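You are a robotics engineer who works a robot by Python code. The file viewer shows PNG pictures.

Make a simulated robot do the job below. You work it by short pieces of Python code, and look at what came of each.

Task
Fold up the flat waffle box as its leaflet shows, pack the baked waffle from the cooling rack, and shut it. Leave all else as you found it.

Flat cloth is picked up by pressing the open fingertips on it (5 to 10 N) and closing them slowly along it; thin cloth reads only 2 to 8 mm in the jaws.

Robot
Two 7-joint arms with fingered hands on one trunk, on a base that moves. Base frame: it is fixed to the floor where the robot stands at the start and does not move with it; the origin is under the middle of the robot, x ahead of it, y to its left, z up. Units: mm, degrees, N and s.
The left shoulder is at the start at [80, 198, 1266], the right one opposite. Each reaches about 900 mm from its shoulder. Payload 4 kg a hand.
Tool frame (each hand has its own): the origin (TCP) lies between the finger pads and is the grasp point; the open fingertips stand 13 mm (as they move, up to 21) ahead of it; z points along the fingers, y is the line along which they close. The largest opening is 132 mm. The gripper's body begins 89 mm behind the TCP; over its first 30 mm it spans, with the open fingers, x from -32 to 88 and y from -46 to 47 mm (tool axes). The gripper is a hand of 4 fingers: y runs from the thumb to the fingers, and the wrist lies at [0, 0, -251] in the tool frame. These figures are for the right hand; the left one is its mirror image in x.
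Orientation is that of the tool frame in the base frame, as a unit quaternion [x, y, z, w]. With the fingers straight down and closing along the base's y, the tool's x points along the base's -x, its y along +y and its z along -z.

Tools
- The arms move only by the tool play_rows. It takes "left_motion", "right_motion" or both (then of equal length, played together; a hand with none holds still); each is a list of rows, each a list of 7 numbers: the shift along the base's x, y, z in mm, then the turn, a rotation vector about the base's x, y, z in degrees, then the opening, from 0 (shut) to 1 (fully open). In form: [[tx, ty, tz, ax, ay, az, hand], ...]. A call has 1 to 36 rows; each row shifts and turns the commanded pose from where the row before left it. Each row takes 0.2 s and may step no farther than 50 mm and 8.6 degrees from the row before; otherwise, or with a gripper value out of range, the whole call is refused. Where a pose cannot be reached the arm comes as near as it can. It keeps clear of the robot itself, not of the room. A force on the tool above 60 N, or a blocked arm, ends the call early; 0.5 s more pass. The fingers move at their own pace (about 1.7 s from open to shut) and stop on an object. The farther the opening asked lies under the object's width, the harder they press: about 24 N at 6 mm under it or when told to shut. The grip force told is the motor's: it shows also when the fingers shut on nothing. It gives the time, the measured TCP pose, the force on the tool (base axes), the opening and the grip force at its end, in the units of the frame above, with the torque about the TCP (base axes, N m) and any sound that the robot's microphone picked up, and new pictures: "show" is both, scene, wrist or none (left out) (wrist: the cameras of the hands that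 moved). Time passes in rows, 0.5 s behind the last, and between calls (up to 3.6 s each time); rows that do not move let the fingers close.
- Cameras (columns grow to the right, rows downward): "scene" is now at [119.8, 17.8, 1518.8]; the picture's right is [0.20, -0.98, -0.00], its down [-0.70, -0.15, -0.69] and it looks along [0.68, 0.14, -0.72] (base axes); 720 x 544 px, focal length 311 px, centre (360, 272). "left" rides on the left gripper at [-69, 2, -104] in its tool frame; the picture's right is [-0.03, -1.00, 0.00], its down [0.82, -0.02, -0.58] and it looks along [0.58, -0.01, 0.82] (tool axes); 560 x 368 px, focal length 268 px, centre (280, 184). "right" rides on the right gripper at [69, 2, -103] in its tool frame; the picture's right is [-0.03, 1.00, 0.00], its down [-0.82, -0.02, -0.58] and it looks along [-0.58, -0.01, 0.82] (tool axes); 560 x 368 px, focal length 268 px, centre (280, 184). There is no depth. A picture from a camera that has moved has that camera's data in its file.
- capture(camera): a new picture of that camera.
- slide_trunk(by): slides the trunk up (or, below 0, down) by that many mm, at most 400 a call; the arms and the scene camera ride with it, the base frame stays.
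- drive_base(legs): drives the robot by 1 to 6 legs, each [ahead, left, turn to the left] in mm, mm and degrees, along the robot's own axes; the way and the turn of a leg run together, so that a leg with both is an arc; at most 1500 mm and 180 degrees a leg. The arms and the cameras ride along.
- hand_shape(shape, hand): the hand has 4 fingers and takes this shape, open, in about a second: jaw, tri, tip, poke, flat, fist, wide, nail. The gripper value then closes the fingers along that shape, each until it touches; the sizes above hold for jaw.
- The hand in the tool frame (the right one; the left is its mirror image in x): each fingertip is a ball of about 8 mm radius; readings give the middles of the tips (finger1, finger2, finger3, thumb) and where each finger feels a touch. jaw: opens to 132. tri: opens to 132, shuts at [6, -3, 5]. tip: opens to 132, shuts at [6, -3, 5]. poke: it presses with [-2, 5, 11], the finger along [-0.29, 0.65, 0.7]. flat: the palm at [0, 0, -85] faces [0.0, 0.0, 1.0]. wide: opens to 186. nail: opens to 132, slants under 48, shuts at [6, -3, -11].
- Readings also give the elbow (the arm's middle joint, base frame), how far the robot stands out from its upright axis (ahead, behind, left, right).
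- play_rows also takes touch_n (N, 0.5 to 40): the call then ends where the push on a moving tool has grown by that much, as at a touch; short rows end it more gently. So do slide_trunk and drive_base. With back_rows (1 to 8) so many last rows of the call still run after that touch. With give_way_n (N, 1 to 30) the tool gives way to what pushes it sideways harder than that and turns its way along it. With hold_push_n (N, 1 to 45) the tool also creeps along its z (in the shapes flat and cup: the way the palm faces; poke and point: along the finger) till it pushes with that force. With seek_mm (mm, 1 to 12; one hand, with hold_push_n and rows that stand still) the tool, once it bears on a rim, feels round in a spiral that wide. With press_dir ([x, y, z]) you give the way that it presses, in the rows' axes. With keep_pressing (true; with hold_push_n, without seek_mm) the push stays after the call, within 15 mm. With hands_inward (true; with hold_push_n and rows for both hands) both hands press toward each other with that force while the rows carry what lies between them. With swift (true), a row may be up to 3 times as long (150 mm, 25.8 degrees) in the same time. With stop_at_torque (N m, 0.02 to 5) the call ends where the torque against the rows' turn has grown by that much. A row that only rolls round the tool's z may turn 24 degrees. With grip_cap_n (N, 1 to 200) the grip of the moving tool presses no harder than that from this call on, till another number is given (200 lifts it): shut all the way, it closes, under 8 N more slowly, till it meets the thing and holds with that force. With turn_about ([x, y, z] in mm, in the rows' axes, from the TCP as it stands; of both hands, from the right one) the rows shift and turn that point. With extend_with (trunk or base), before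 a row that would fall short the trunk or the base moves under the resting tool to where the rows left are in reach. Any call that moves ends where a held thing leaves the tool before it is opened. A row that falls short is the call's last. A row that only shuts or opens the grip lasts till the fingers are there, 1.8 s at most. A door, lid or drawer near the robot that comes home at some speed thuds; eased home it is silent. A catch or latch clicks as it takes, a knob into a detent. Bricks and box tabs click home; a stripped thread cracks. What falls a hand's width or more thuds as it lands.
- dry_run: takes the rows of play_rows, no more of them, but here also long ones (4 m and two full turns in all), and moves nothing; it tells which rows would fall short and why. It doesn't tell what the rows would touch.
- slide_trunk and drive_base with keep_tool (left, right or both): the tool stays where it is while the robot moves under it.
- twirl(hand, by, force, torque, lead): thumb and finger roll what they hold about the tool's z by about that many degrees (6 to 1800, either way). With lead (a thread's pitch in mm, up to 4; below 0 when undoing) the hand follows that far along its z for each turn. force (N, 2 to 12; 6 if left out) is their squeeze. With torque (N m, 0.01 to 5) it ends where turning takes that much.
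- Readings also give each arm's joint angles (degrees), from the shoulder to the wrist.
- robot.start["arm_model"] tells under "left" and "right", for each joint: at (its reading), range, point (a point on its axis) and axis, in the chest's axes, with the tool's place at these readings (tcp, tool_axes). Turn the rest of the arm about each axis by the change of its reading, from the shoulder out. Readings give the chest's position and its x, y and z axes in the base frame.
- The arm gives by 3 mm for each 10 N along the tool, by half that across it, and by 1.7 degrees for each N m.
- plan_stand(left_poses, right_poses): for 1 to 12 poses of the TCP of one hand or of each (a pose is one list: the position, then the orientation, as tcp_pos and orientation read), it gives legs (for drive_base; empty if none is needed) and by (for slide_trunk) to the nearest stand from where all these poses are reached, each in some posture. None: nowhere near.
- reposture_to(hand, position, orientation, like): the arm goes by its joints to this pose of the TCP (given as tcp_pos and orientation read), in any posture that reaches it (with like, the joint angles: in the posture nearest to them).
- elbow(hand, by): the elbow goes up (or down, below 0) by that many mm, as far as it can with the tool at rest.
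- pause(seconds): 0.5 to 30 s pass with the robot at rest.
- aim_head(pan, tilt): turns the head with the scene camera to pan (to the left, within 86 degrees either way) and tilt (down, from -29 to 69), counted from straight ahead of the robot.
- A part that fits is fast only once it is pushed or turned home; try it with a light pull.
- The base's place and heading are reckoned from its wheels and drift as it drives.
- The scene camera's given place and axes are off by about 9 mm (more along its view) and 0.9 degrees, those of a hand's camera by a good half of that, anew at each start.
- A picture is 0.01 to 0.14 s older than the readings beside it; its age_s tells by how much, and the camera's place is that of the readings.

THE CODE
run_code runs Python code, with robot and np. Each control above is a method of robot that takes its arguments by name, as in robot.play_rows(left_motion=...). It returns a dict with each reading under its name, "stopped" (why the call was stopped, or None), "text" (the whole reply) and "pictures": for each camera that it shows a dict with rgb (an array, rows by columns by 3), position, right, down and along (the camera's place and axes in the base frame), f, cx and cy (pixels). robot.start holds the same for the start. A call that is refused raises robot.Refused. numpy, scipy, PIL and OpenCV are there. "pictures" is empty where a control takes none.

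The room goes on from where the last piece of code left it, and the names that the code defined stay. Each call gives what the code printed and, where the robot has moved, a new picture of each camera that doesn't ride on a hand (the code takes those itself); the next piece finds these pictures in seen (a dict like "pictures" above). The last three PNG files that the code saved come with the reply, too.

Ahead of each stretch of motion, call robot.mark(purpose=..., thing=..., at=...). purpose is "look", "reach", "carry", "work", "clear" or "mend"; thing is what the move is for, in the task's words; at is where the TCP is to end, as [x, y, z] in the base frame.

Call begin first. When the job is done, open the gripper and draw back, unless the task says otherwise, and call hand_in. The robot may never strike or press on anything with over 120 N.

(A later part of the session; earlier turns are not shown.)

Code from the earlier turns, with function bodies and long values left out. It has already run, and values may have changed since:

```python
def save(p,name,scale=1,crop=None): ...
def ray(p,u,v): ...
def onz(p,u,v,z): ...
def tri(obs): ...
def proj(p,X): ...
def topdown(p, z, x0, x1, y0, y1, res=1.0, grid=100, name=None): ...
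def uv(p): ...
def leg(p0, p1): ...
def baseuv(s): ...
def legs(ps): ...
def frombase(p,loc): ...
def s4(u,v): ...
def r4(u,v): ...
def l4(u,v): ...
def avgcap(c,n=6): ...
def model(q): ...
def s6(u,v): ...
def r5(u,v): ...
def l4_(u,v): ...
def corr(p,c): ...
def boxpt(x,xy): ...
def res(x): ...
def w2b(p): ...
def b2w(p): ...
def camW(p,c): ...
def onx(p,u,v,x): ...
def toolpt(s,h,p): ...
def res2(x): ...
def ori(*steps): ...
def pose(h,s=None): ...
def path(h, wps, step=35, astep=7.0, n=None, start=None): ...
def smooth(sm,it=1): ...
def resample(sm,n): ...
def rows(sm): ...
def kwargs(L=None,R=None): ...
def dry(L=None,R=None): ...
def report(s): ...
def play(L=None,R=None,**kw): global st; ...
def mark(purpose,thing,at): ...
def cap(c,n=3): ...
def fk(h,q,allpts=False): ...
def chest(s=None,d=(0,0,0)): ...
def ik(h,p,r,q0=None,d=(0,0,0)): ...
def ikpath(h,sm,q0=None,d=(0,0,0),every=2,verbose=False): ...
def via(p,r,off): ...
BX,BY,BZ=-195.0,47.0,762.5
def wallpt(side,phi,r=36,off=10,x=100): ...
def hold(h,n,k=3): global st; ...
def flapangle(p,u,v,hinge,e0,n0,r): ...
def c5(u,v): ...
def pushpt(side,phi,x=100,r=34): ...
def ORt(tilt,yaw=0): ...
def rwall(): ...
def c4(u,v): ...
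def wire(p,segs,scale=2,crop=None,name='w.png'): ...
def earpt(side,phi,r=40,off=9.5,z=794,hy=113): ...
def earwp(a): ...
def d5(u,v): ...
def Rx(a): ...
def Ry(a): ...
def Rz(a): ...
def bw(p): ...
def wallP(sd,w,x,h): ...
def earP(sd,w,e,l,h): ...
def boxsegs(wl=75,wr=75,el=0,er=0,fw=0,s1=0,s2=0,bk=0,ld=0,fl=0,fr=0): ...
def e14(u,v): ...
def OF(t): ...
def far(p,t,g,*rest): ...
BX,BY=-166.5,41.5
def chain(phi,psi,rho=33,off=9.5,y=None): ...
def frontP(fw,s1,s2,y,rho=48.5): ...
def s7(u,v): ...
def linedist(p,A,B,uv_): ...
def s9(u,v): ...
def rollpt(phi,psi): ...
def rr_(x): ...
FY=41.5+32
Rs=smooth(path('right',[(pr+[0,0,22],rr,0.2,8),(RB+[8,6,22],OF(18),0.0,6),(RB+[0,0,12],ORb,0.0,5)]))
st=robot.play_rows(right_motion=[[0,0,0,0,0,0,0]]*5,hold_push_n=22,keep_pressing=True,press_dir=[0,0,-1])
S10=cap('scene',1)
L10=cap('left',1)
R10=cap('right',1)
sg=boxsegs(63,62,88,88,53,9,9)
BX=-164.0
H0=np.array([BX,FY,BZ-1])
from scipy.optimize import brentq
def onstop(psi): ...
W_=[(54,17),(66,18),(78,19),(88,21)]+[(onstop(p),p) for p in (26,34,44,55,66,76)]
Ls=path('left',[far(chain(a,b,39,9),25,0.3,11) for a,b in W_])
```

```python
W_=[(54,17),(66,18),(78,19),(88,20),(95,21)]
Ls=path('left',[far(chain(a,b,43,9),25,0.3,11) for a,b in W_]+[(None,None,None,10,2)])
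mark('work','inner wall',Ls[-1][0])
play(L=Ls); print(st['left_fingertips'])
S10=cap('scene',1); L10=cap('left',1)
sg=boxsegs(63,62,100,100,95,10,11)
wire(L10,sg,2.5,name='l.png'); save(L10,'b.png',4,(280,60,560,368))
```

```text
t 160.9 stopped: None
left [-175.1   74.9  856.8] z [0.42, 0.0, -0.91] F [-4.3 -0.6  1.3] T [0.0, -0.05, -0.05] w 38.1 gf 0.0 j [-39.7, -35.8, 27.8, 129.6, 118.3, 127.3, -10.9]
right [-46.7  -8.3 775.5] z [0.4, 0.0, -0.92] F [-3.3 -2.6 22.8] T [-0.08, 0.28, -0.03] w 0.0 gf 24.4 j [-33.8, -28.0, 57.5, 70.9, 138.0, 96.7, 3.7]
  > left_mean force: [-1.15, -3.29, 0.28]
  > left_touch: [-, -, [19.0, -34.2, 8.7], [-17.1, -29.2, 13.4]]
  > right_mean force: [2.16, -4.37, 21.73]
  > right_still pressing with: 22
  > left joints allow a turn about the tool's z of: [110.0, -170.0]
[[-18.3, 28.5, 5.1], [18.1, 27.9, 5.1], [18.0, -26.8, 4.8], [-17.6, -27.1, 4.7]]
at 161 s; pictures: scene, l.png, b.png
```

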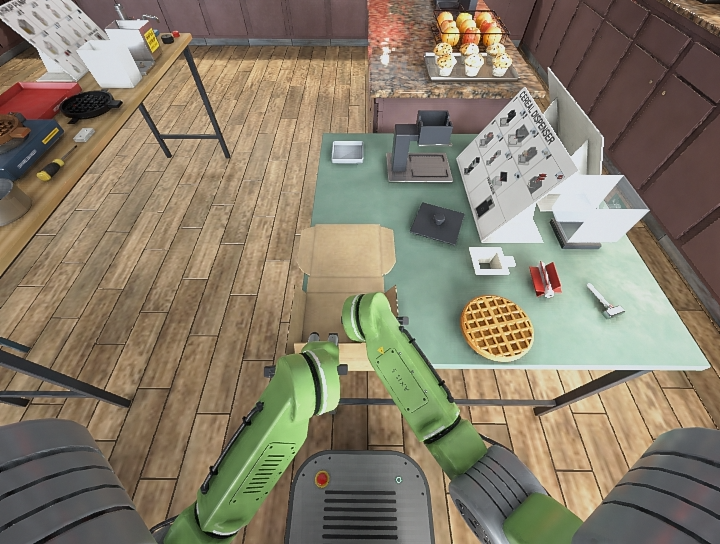

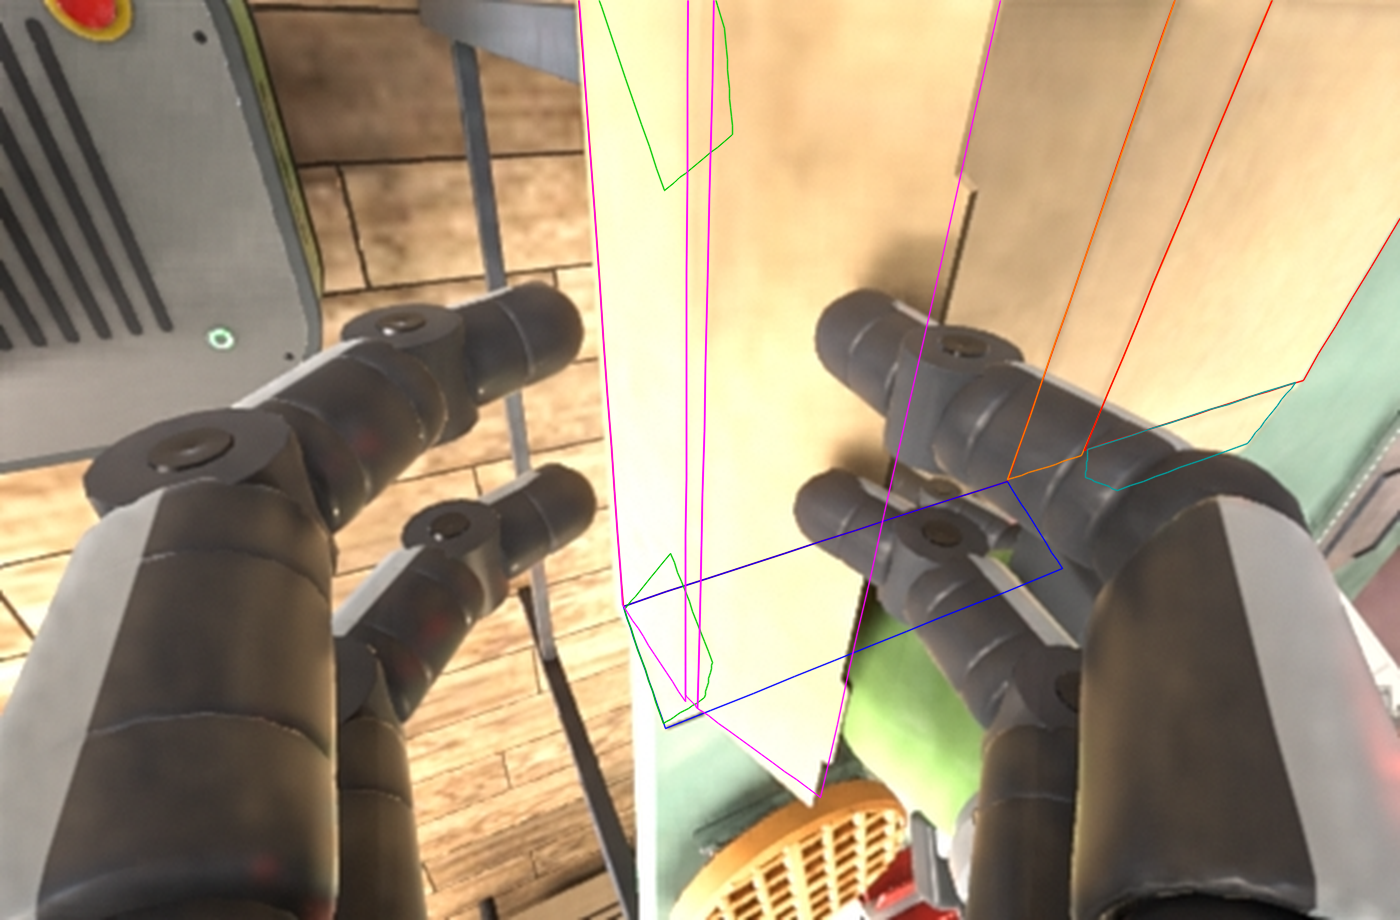

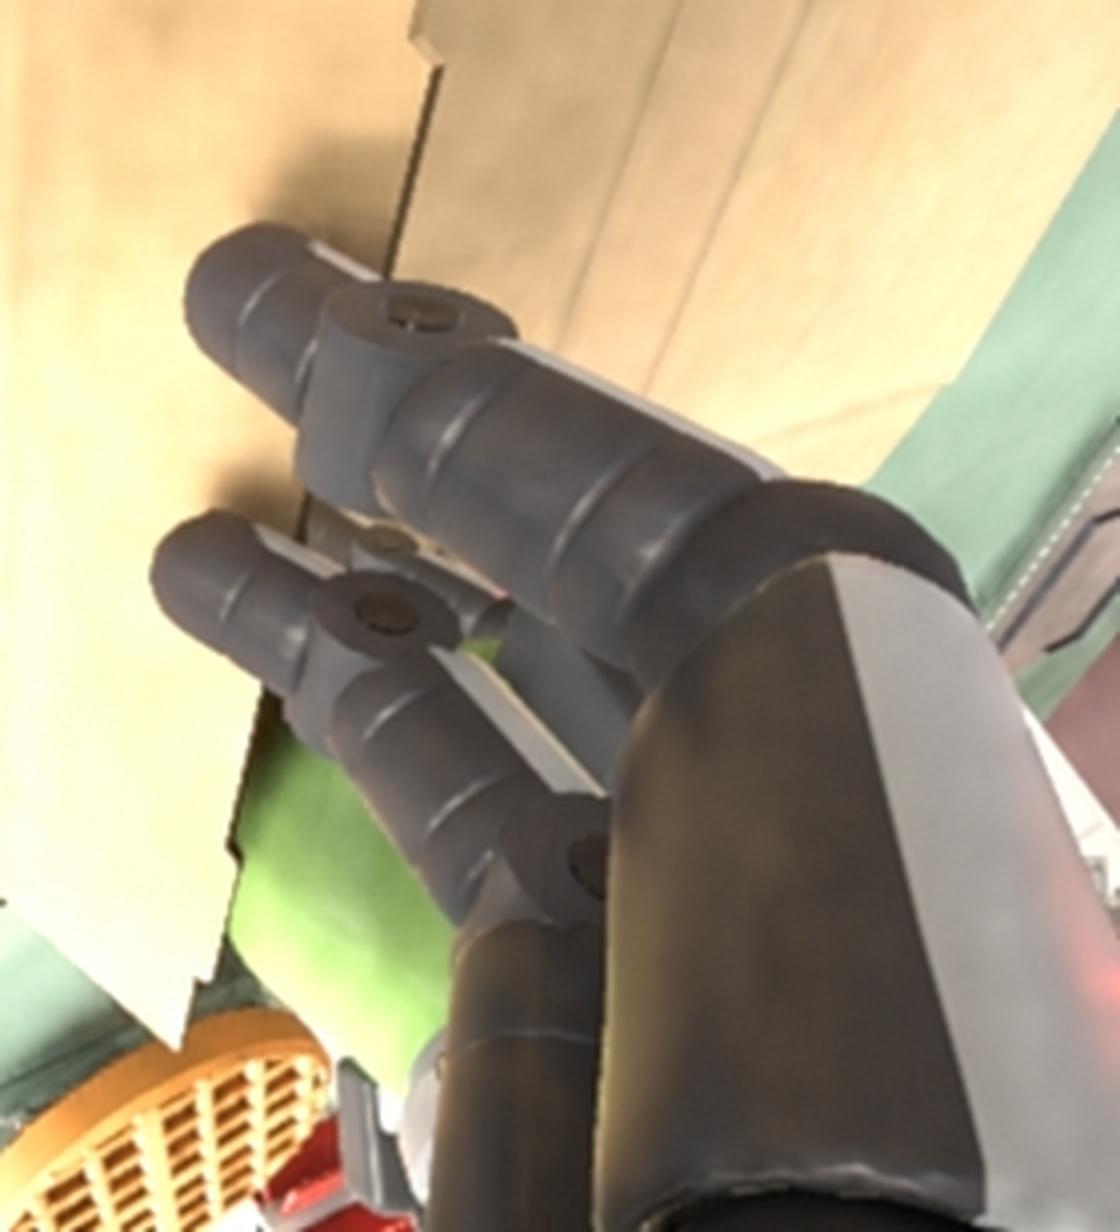

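```python
report(st)
S=cap('scene');Lc=cap('left');Rc=cap('right')
save(S,'s.png',3,(150,170,510,440)); save(Lc,'l.png',2); save(Rc,'r.png',2)
print(st['text'])
```

```text
t 160.9 stopped: None
left [-175.1   74.9  856.8] z [0.42, 0.0, -0.91] F [-4.3 -0.6  1.3] T [0.0, -0.05, -0.05] w 38.1 gf 0.0 j [-39.7, -35.8, 27.8, 129.6, 118.3, 127.3, -10.9]
right [-46.7  -8.3 775.5] z [0.4, 0.0, -0.92] F [-3.3 -2.6 22.8] T [-0.08, 0.28, -0.03] w 0.0 gf 24.4 j [-33.8, -28.0, 57.5, 70.9, 138.0, 96.7, 3.7]
  > left_mean force: [-1.15, -3.29, 0.28]
  > left_touch: [-, -, [19.0, -34.2, 8.7], [-17.1, -29.2, 13.4]]
  > right_mean force: [2.16, -4.37, 21.73]
  > right_still pressing with: 22
  > left joints allow a turn about the tool's z of: [110.0, -170.0]
time: 160.9
left_tcp_pos: [548.2, -149.1, 856.8]
left_orientation: [0.968, -0.128, 0.027, -0.216]
left_force: [-0.6, -4.3, 1.3]
left_mean force: [-1.15, -3.29, 0.28]
left_torque: [0.05, -0.01, -0.05]
left_grip_width: 38.1
left_grasp_force: 0.0
left_shape: jaw
left_fingertips: [[-18.3, 28.5, 5.1], [18.1, 27.9, 5.1], [18.0, -26.8, 4.8], [-17.6, -27.1, 4.7]]
left_touch: [-, -, [19.0, -34.2, 8.7], [-17.1, -29.2, 13.4]]
left_joint angles: [-39.7, -35.8, 27.8, 129.6, 118.3, 127.3, -10.9]
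left_elbow: [291.0, -405.9, 954.7]
right_tcp_pos: [662.3, -47.1, 775.5]
right_orientation: [0.97, -0.131, 0.026, -0.203]
right_force: [1.6, -3.9, 22.8]
right_mean force: [2.16, -4.37, 21.73]
right_still pressing with: 22
right_torque: [-0.29, 0.0, -0.03]
right_grip_width: 0.0
right_grasp_force: 24.4
right_shape: jaw
right_fingertips: [[17.6, 4.0, 3.3], [-17.2, 4.1, 2.9], [-18.8, -5.5, 4.9], [17.6, -5.1, 4.0]]
right_joint angles: [-33.8, -28.0, 57.5, 70.9, 138.0, 96.7, 3.7]
right_elbow: [729.9, -435.2, 984.1]
left joints allow a turn about the tool's z of: [110.0, -170.0]
trunk travel left (down, up): [-671.0, 169.0]
robot x, y, heading: [527.3, -493.3, 74.0]
stands out: [496.0, 275.0, 343.0, 321.0]
chest position: [529.3, -492.5, 1262.2]
chest axes: [[0.2763, 0.9611, 0.0023], [-0.9611, 0.2763, 0.0002], [-0.0005, -0.0023, 1.0]]
head pan, tilt: [0.0, 55.0]
at 161 s; pictures: s.png, l.png, r.png
```

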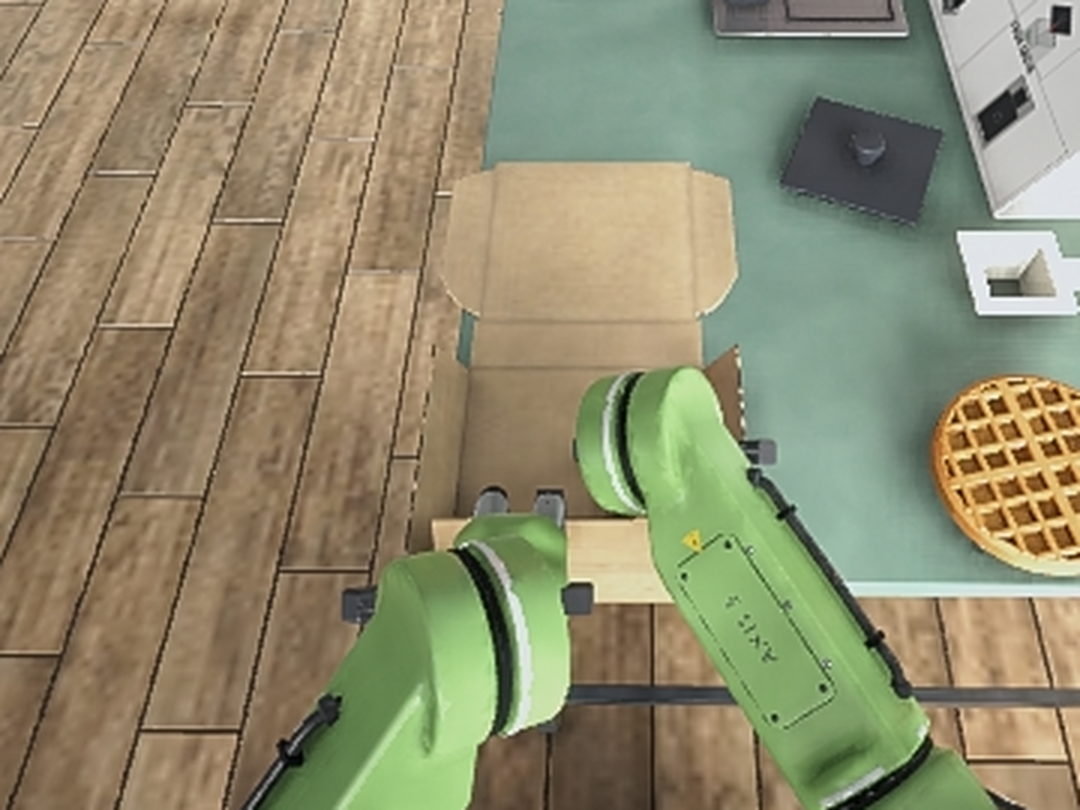

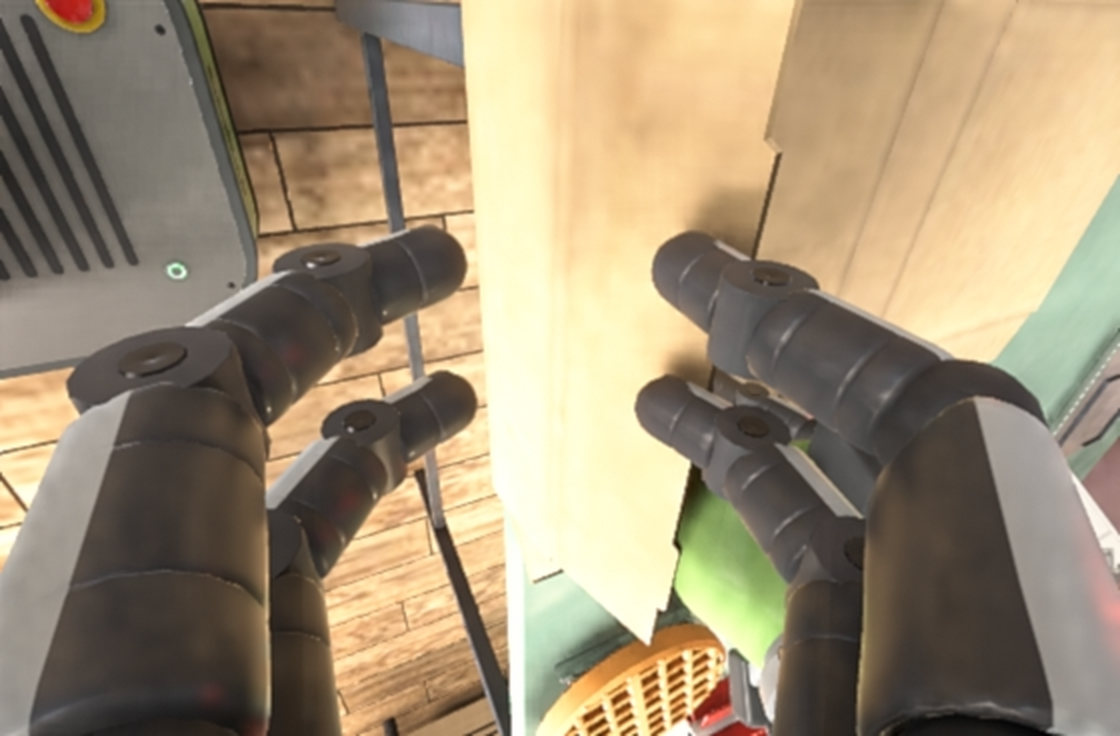

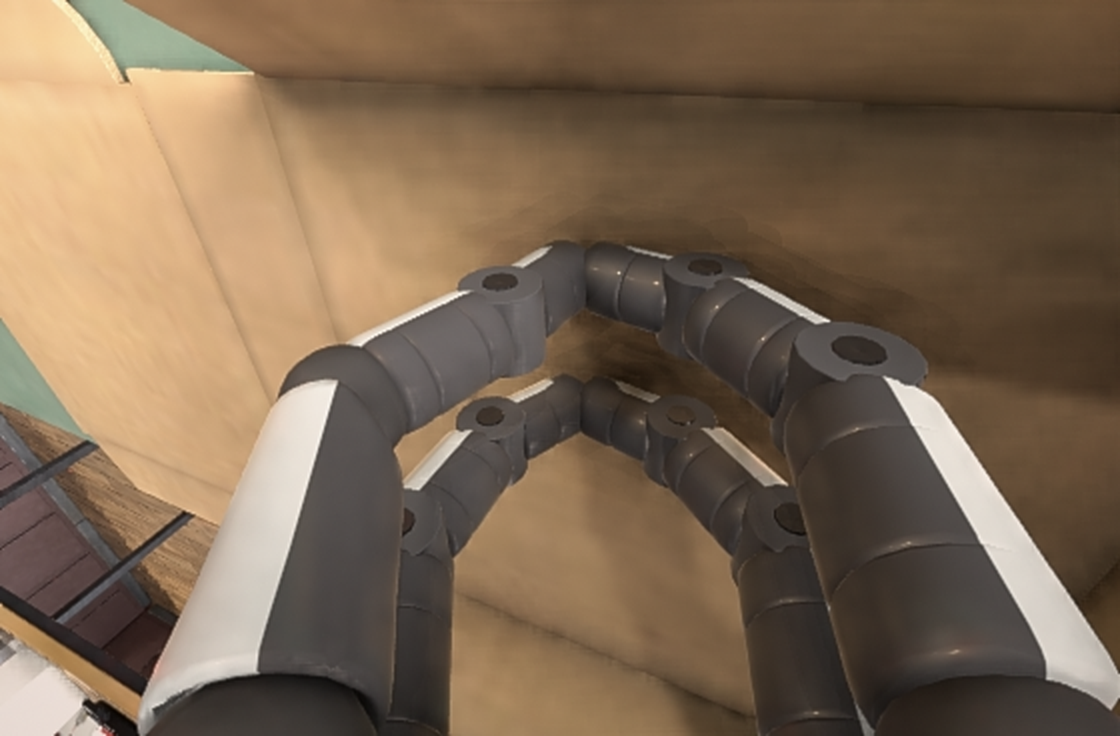

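```python
def rel(x,z,y=None): return np.array([BX+x,FY if y is None else y,BZ-1+z])
def farball():
    p,r=pose('left'); ft=np.array(st['left_fingertips']); 
    b=[p+r.apply(f)-np.array([BX,BY,BZ-1]) for f in ft]
    return np.round(b,1)
print(farball())
wps=[far(rel(19,108.7,74.9),25,0.3,7),far(rel(21,111.3,74.9),25,0.3,4),far(rel(23,111.8,74.9),25,0.3,4),far(rel(25,109,74.9),25,0.3,2),far(rel(26,104,74.9),25,0.3,2)]
L=path('left',wps)
mark('work','inner wall of the waffle box',L[-1][0])
play(L,None)
print(farball())
Lc=cap('left');save(Lc,'l.png',2)
```

```text
[[-34.8  51.7  78.6]
 [-34.1  15.3  78.8]
 [ 15.3  15.5 102.3]
 [ 15.4  51.1 102.6]]
t 162.9 stopped: None
left [-166.    74.6  859.6] z [0.43, -0.01, -0.9] F [-6.8  1.6  4.7] T [-0.0, -0.18, 0.06] w 41.5 gf 0.1 j [-37.7, -34.7, 28.2, 129.0, 119.7, 126.7, -12.4]
right [-46.7 -10.3 775.8] z [0.37, -0.0, -0.93] F [ 1.6 -4.1 21.5] T [-0.1, 1.16, -0.02] w 0.0 gf 23.8 j [-33.2, -27.0, 57.9, 69.7, 138.2, 98.5, 2.2]
  > left_touch: [-, -, [19.4, -31.0, 15.3], [-20.2, -32.0, 14.0]]
  > right_still pressing with: 22
  > left joints allow a turn about the tool's z of: [110.0, -170.0]
[[-25.5  51.3  81.1]
 [-25.   14.9  81.7]
 [ 27.7  14.9 105.8]
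 [ 26.3  51.3 105.6]]
at 163 s; pictures: scene, l.png
```

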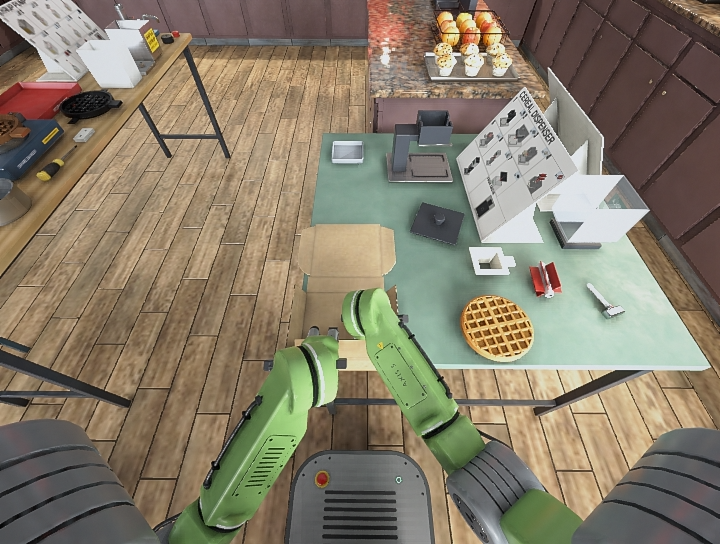

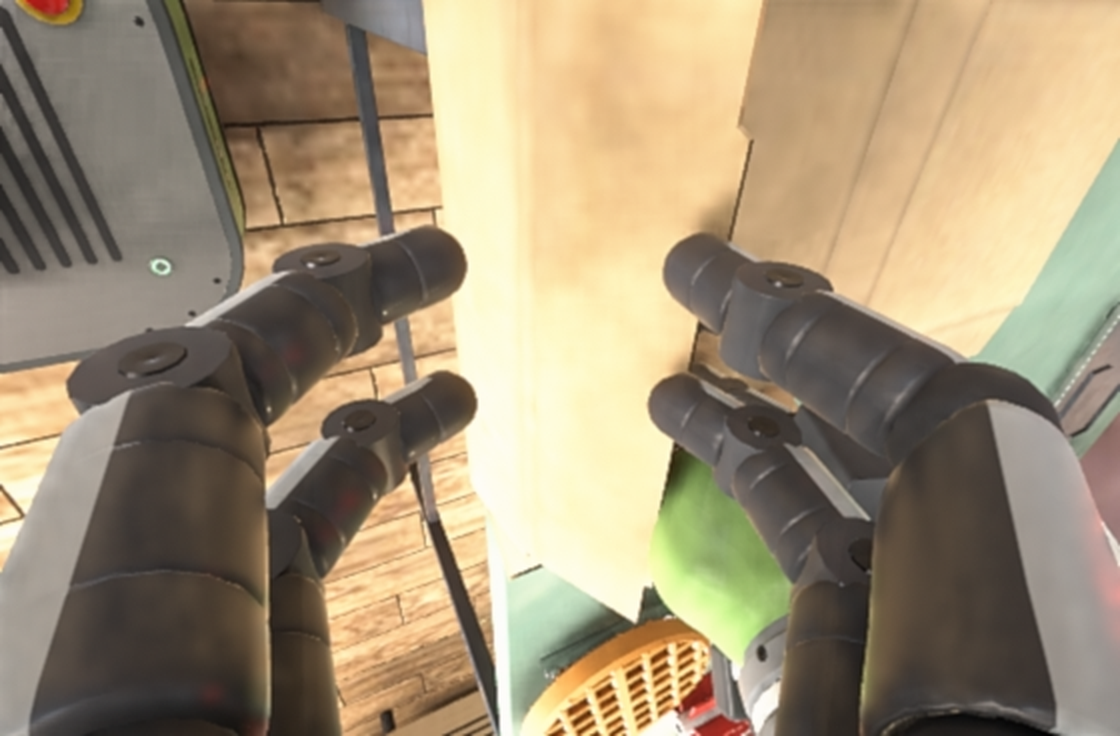

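```python
Rc=cap('right'); S=cap('scene')
for nm,(phi,psi) in {'a':(92,36)}.items():
    wire(Lc,boxsegs(63,63,87,87,phi,psi/2,psi/2),2,None,'w.png')
    wire(S,boxsegs(63,63,87,87,phi,psi/2,psi/2),6,(270,280,410,390),'s.png')
save(Rc,'r.png',2)
```

```text
at 163 s; pictures: w.png, s.png, r.png
```

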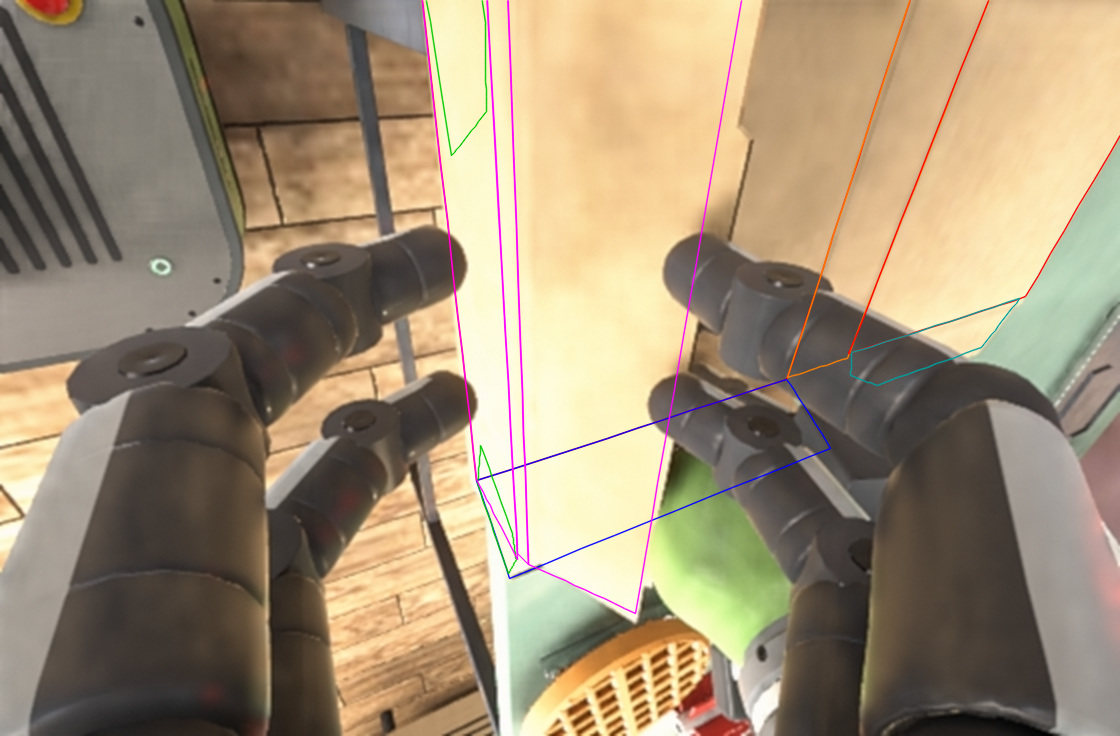

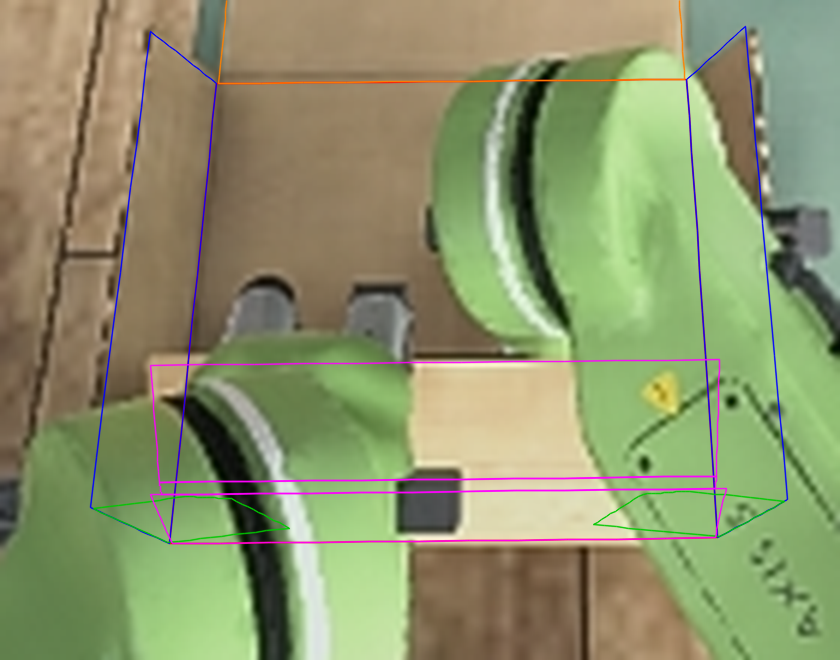

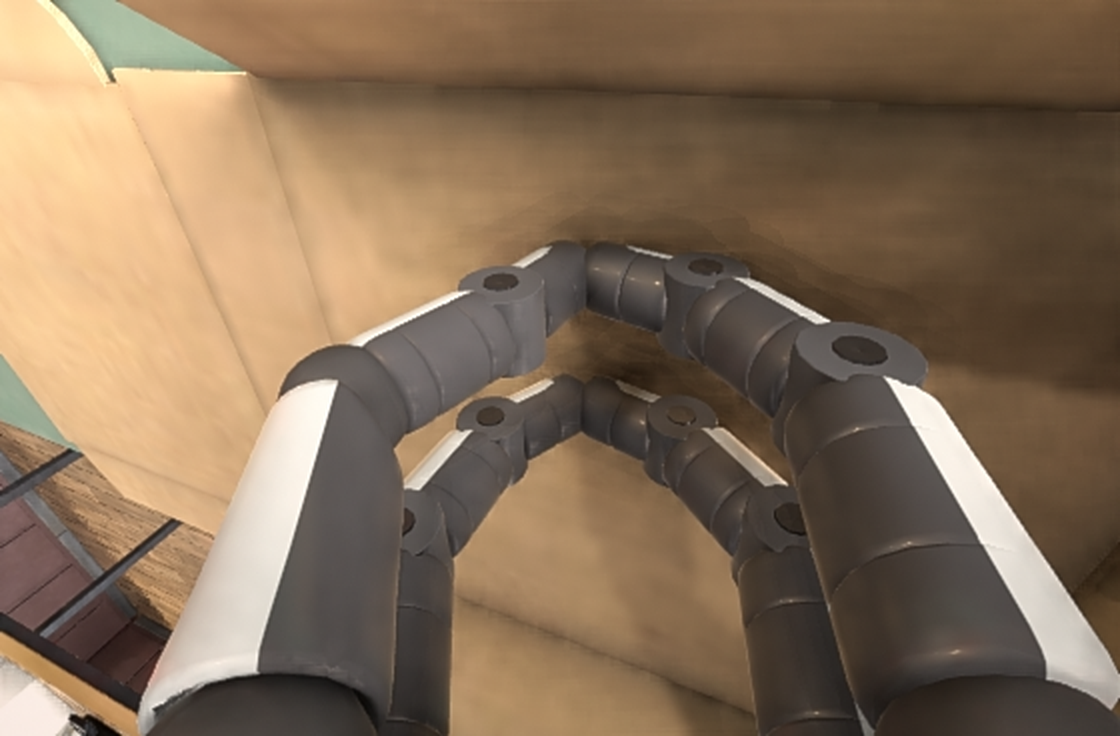

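```python
Y=74.6
wps=[far(rel(28.5,102,Y),25,0.3,3),far(rel(30.5,97,Y),25,0.3,3),far(rel(32,92,Y),25,0.3,3),far(rel(33,87,Y),25,0.3,3)]
cur=far(rel(26,104,Y),25,0.3)
L=path('left',wps,start=cur[:2])
mark('work','inner wall of the waffle box',L[-1][0])
play(L,None)
print(farball())
Lc=cap('left');S=cap('scene')
phi,psi=87,58
wire(Lc,boxsegs(63,63,87,87,phi,psi/2,psi/2),2,None,'w.png')
wire(S,boxsegs(63,63,87,87,phi,psi/2,psi/2),6,(270,280,410,390),'s.png')
```

```text
t 165.0 stopped: None
left [-160.6   73.5  851.1] z [0.45, -0.01, -0.9] F [-18.7   0.6  25.6] T [0.22, -0.77, 0.14] w 39.7 gf 0.0 j [-37.4, -33.6, 26.0, 128.4, 121.6, 122.9, -9.8]
right [-46.3 -10.2 775.6] z [0.37, 0.0, -0.93] F [ 8.9 -3.1 22.1] T [-0.09, 1.52, -0.05] w 0.0 gf 24.0 j [-33.0, -26.3, 57.8, 69.0, 138.5, 98.6, 1.8]
  > left_touch: [-, -, [17.6, -29.2, 11.3], [-17.7, -25.6, 13.2]]
  > right_still pressing with: 22
  > left joints allow a turn about the tool's z of: [110.0, -170.0]
[[-19.9  50.1  72.2]
 [-19.3  13.7  72.8]
 [ 29.2  13.7  97.7]
 [ 26.7  50.8  97.2]]
at 166 s; pictures: scene, w.png, s.png
```

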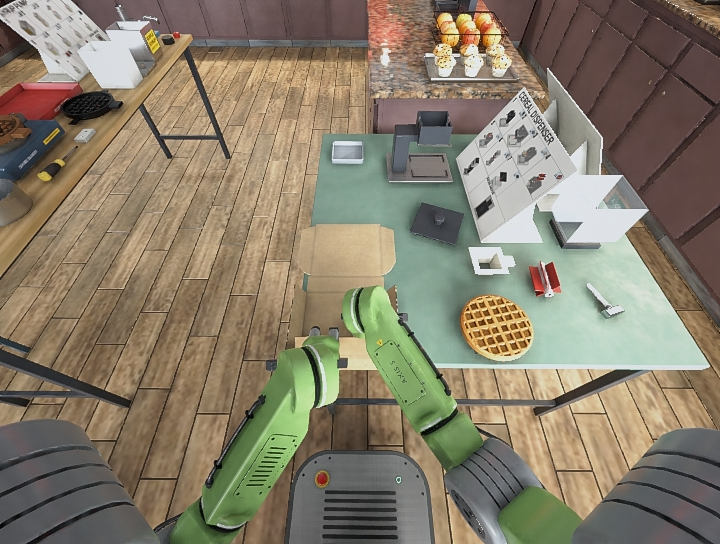

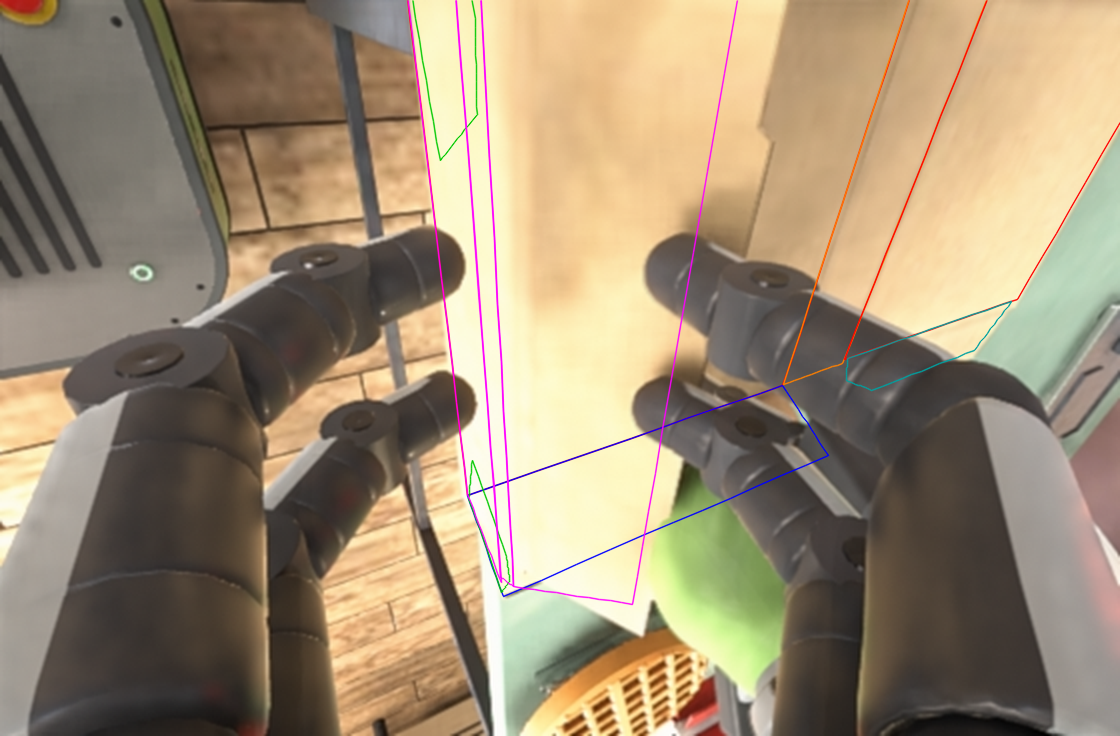

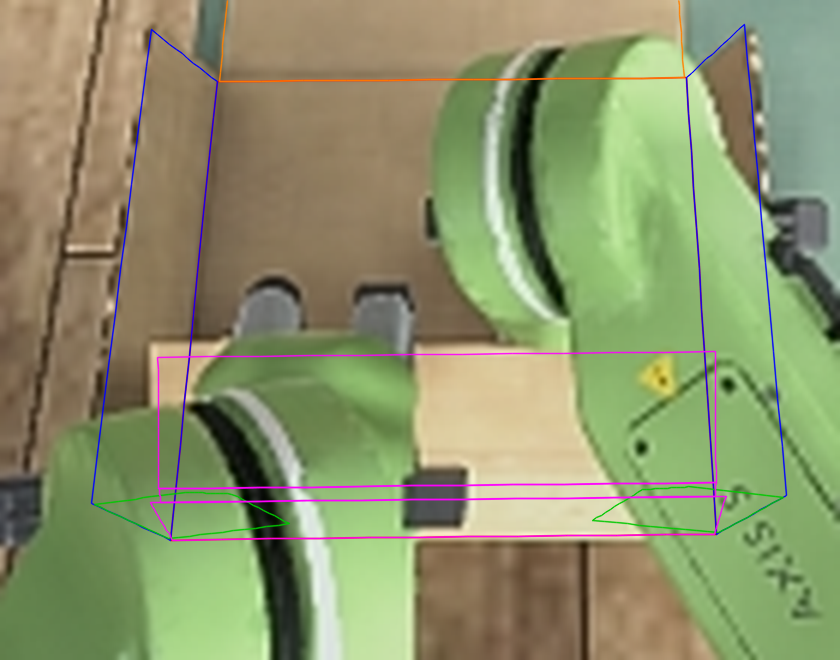

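```python
from scipy.optimize import least_squares
def fitflap(Lc,S,ptsL,ptsS,x0=(93,40)):
    def res(v):
        phi,psi=v; r=[]
        for (y,rho),uv in ptsL: r+=list(proj(Lc,frontP(phi,psi/2,psi/2,y,rho))-np.array(uv))
        for (y,rho),uv in ptsS: r+=list(2*(proj(S,frontP(phi,psi/2,psi/2,y,rho))-np.array(uv)))
        return r
    o=least_squares(res,x0); print(o.x,np.round(o.fun,1)); return o.x
phi,psi=fitflap(Lc,S,[((78,48.5),(381,63.5)),((-103,48.5),(321.5,317.5))],[((103,48.5),(270+150/6,280+343/6))])
wire(Lc,boxsegs(63,63,87,87,phi,psi/2,psi/2),2,None,'w.png')
print(chain(phi,psi,51,0)-H0, chain(phi,psi,40,9)-H0)
a=Lc['rgb'].astype(float); 
save(np.clip((a-150)*2.4,0,255),'l.png',3,(150,0,450,368))
```

```text
[105.3  11.5] [-0.8 -2.2  2.6  1.1  0.4  1.3]
[ 39.4   0.  102.6] [26.4  0.  96.8]
at 166 s; pictures: w.png, l.png
```

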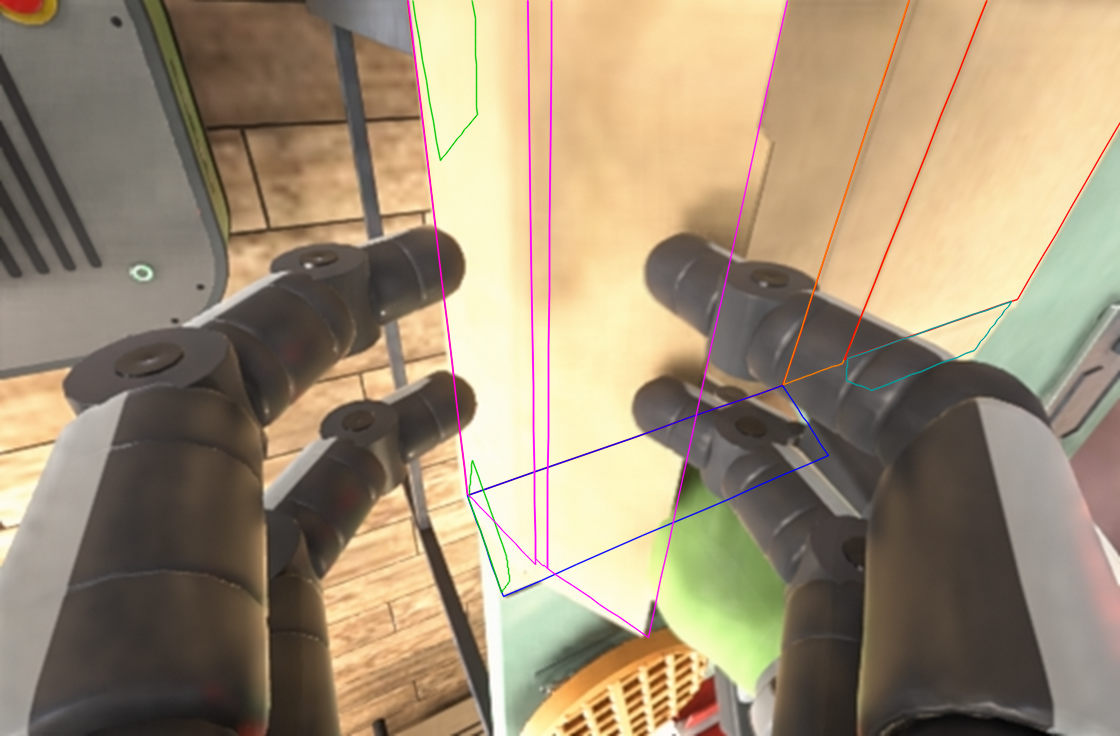

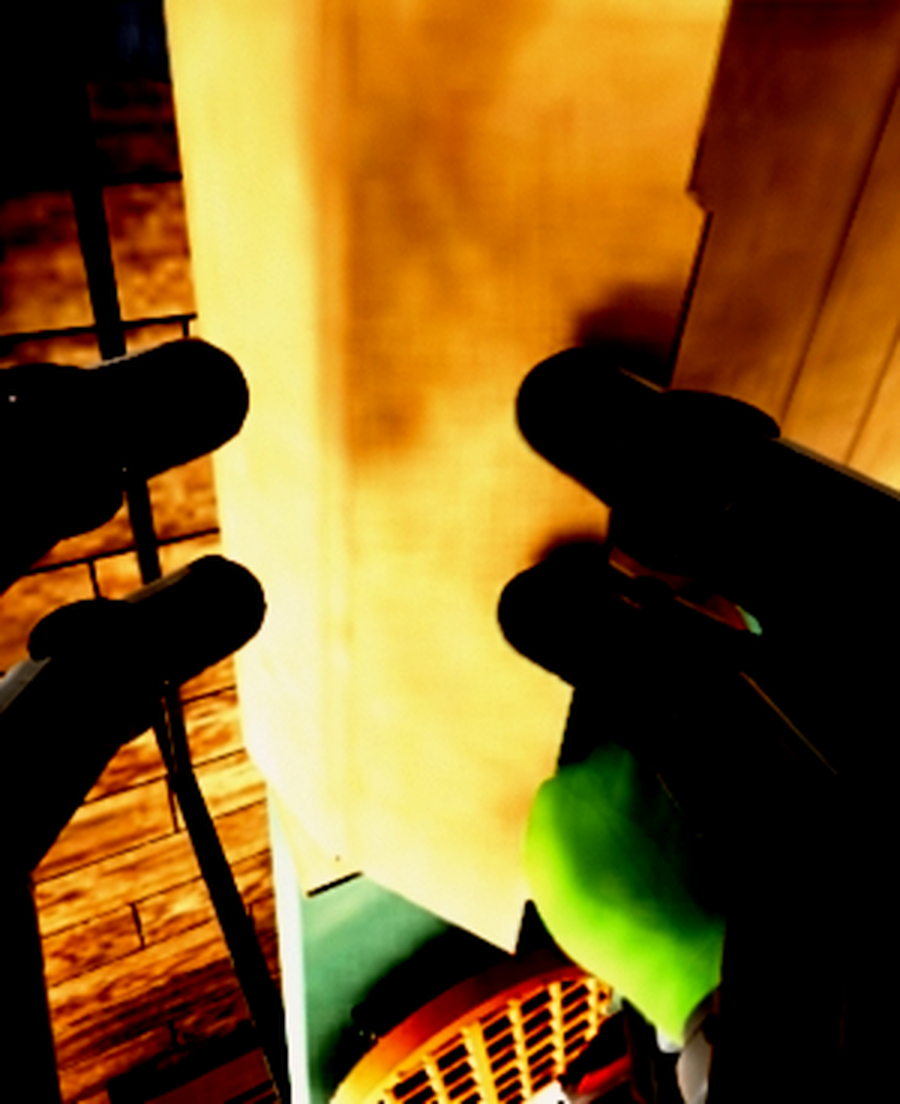

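```python
def groove(x,z,t=25,y=None,*rest):
    O=OF(t); return (via(rel(x,z,Y if y is None else y),O,[0,0,10.5]),O,0.0)+tuple(rest)
def gnow():
    p,r=pose('left'); return (p+r.apply([0,0,10.5])-np.array([BX,BY,BZ-1])).round(1)
Y=74.6
cur=far(rel(33,87,Y),25,0.3)
wps=[far(rel(25,97,Y),25,0.3,7),far(rel(19,102,Y),25,0.3,5),groove(17,95,25,None,6,3),groove(17,96,25,None,6,4),groove(18.5,108.5,25,None,3.5),groove(18.5,108.5,25,None,3,1)]
L=path('left',wps,start=cur[:2])
# rows are relative to the commanded pose
mark('mend','inner wall of the waffle box',L[-1][0])
play(L,None)
print(farball(),gnow())
Lc=cap('left');S=cap('scene')
phi,psi=90,19
wire(Lc,boxsegs(63,63,87,87,phi,psi/2,psi/2),2,None,'w.png')
wire(S,boxsegs(63,63,87,87,phi,psi/2,psi/2),6,(270,280,410,390),'s.png')
```

```text
t 170.1 stopped: None
left [-146.2   73.9  877. ] z [0.42, -0.0, -0.91] F [-0.6 -0.2  0. ] T [-0.04, -0.01, -0.01] w 0.0 gf 24.5 j [-34.4, -32.8, 33.8, 125.4, 116.7, 133.2, -20.3]
right [-46.3 -10.2 775.7] z [0.38, 0.0, -0.93] F [ 0.1 -2.3 22.8] T [-0.09, 0.94, -0.02] w 0.0 gf 23.8 j [-33.3, -27.3, 57.9, 70.1, 138.2, 98.3, 2.4]
  > right_still pressing with: 22
  > left joints allow a turn about the tool's z of: [50.0, -100.0]
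[[ 14.7  50.1 108.4]
 [ 15.6  13.8 108.7]
 [ 23.3  13.9 113.4]
 [ 23.6  50.2 112.8]] [ 22.2  32.4 106. ]
at 170 s; pictures: scene, w.png, s.png
```

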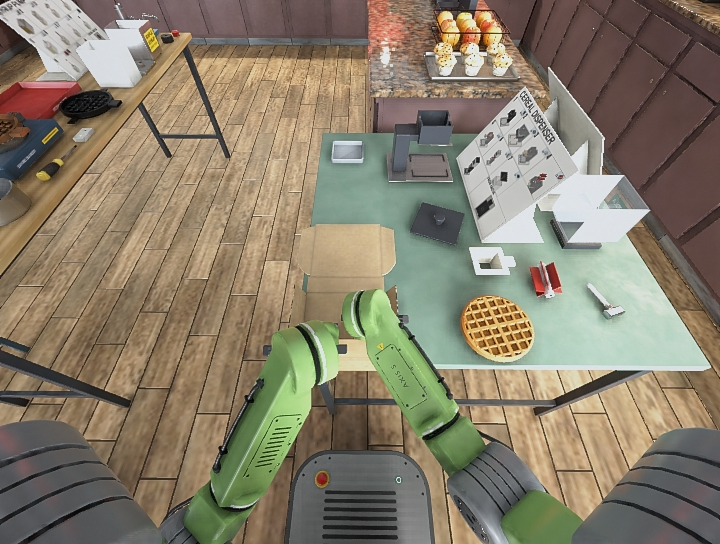

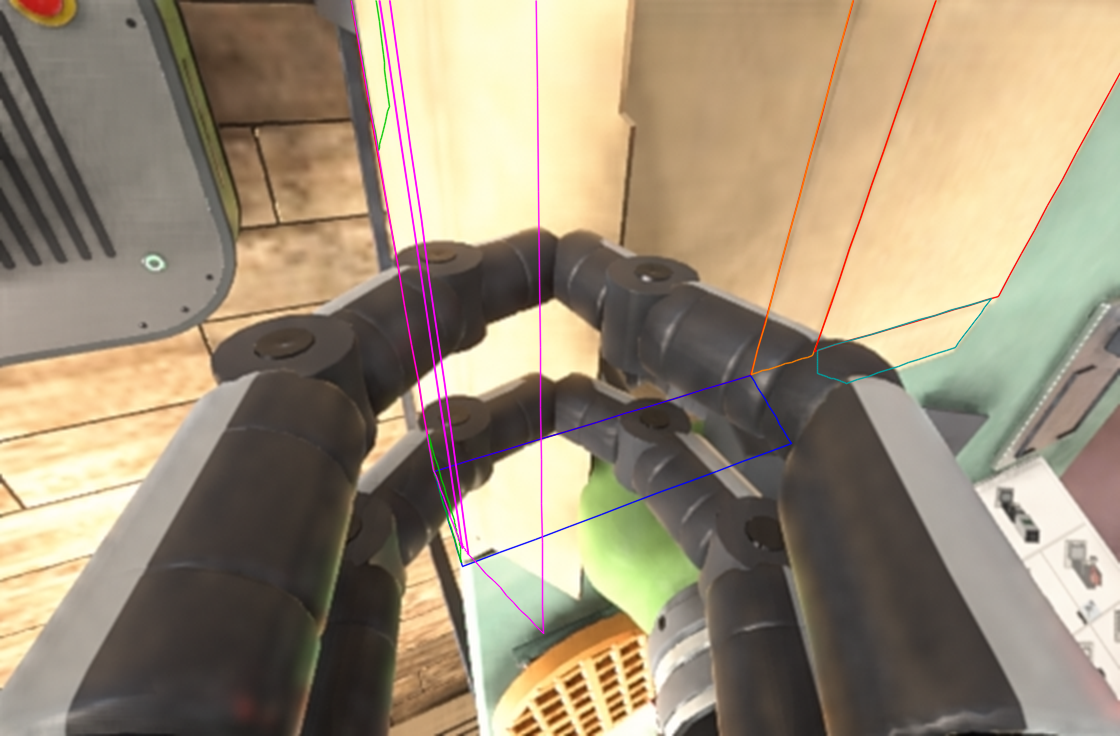

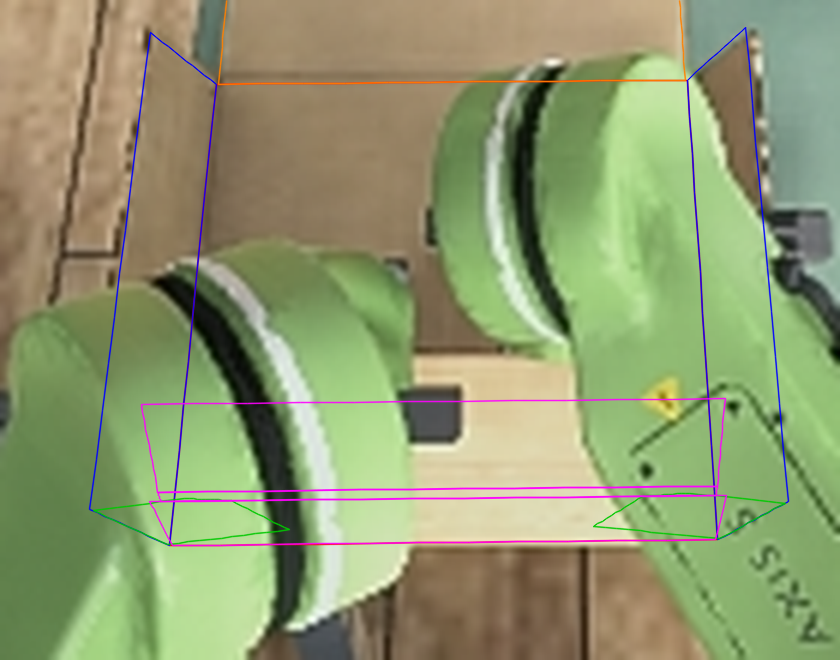

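```python
phi,psi=fitflap(Lc,S,[((78,48.5),(310,56.5)),((-103,48.5),(290,299))],[])
print(chain(phi,psi,51,0)-H0)
wire(Lc,boxsegs(63,63,87,87,phi,psi/2,psi/2),2,None,'w.png')
wire(S,boxsegs(63,63,87,87,phi,psi/2,psi/2),6,(270,280,410,390),'s.png')
a=Lc['rgb'].astype(float); 
save(np.clip((a-170)*3,0,255),'l.png',3,(150,0,450,368))
```

```text
[99.5 23.7] [-1.1 -0.8  2.2  0.4]
[ 39.2   0.  100.8]
at 170 s; pictures: w.png, s.png, l.png
```

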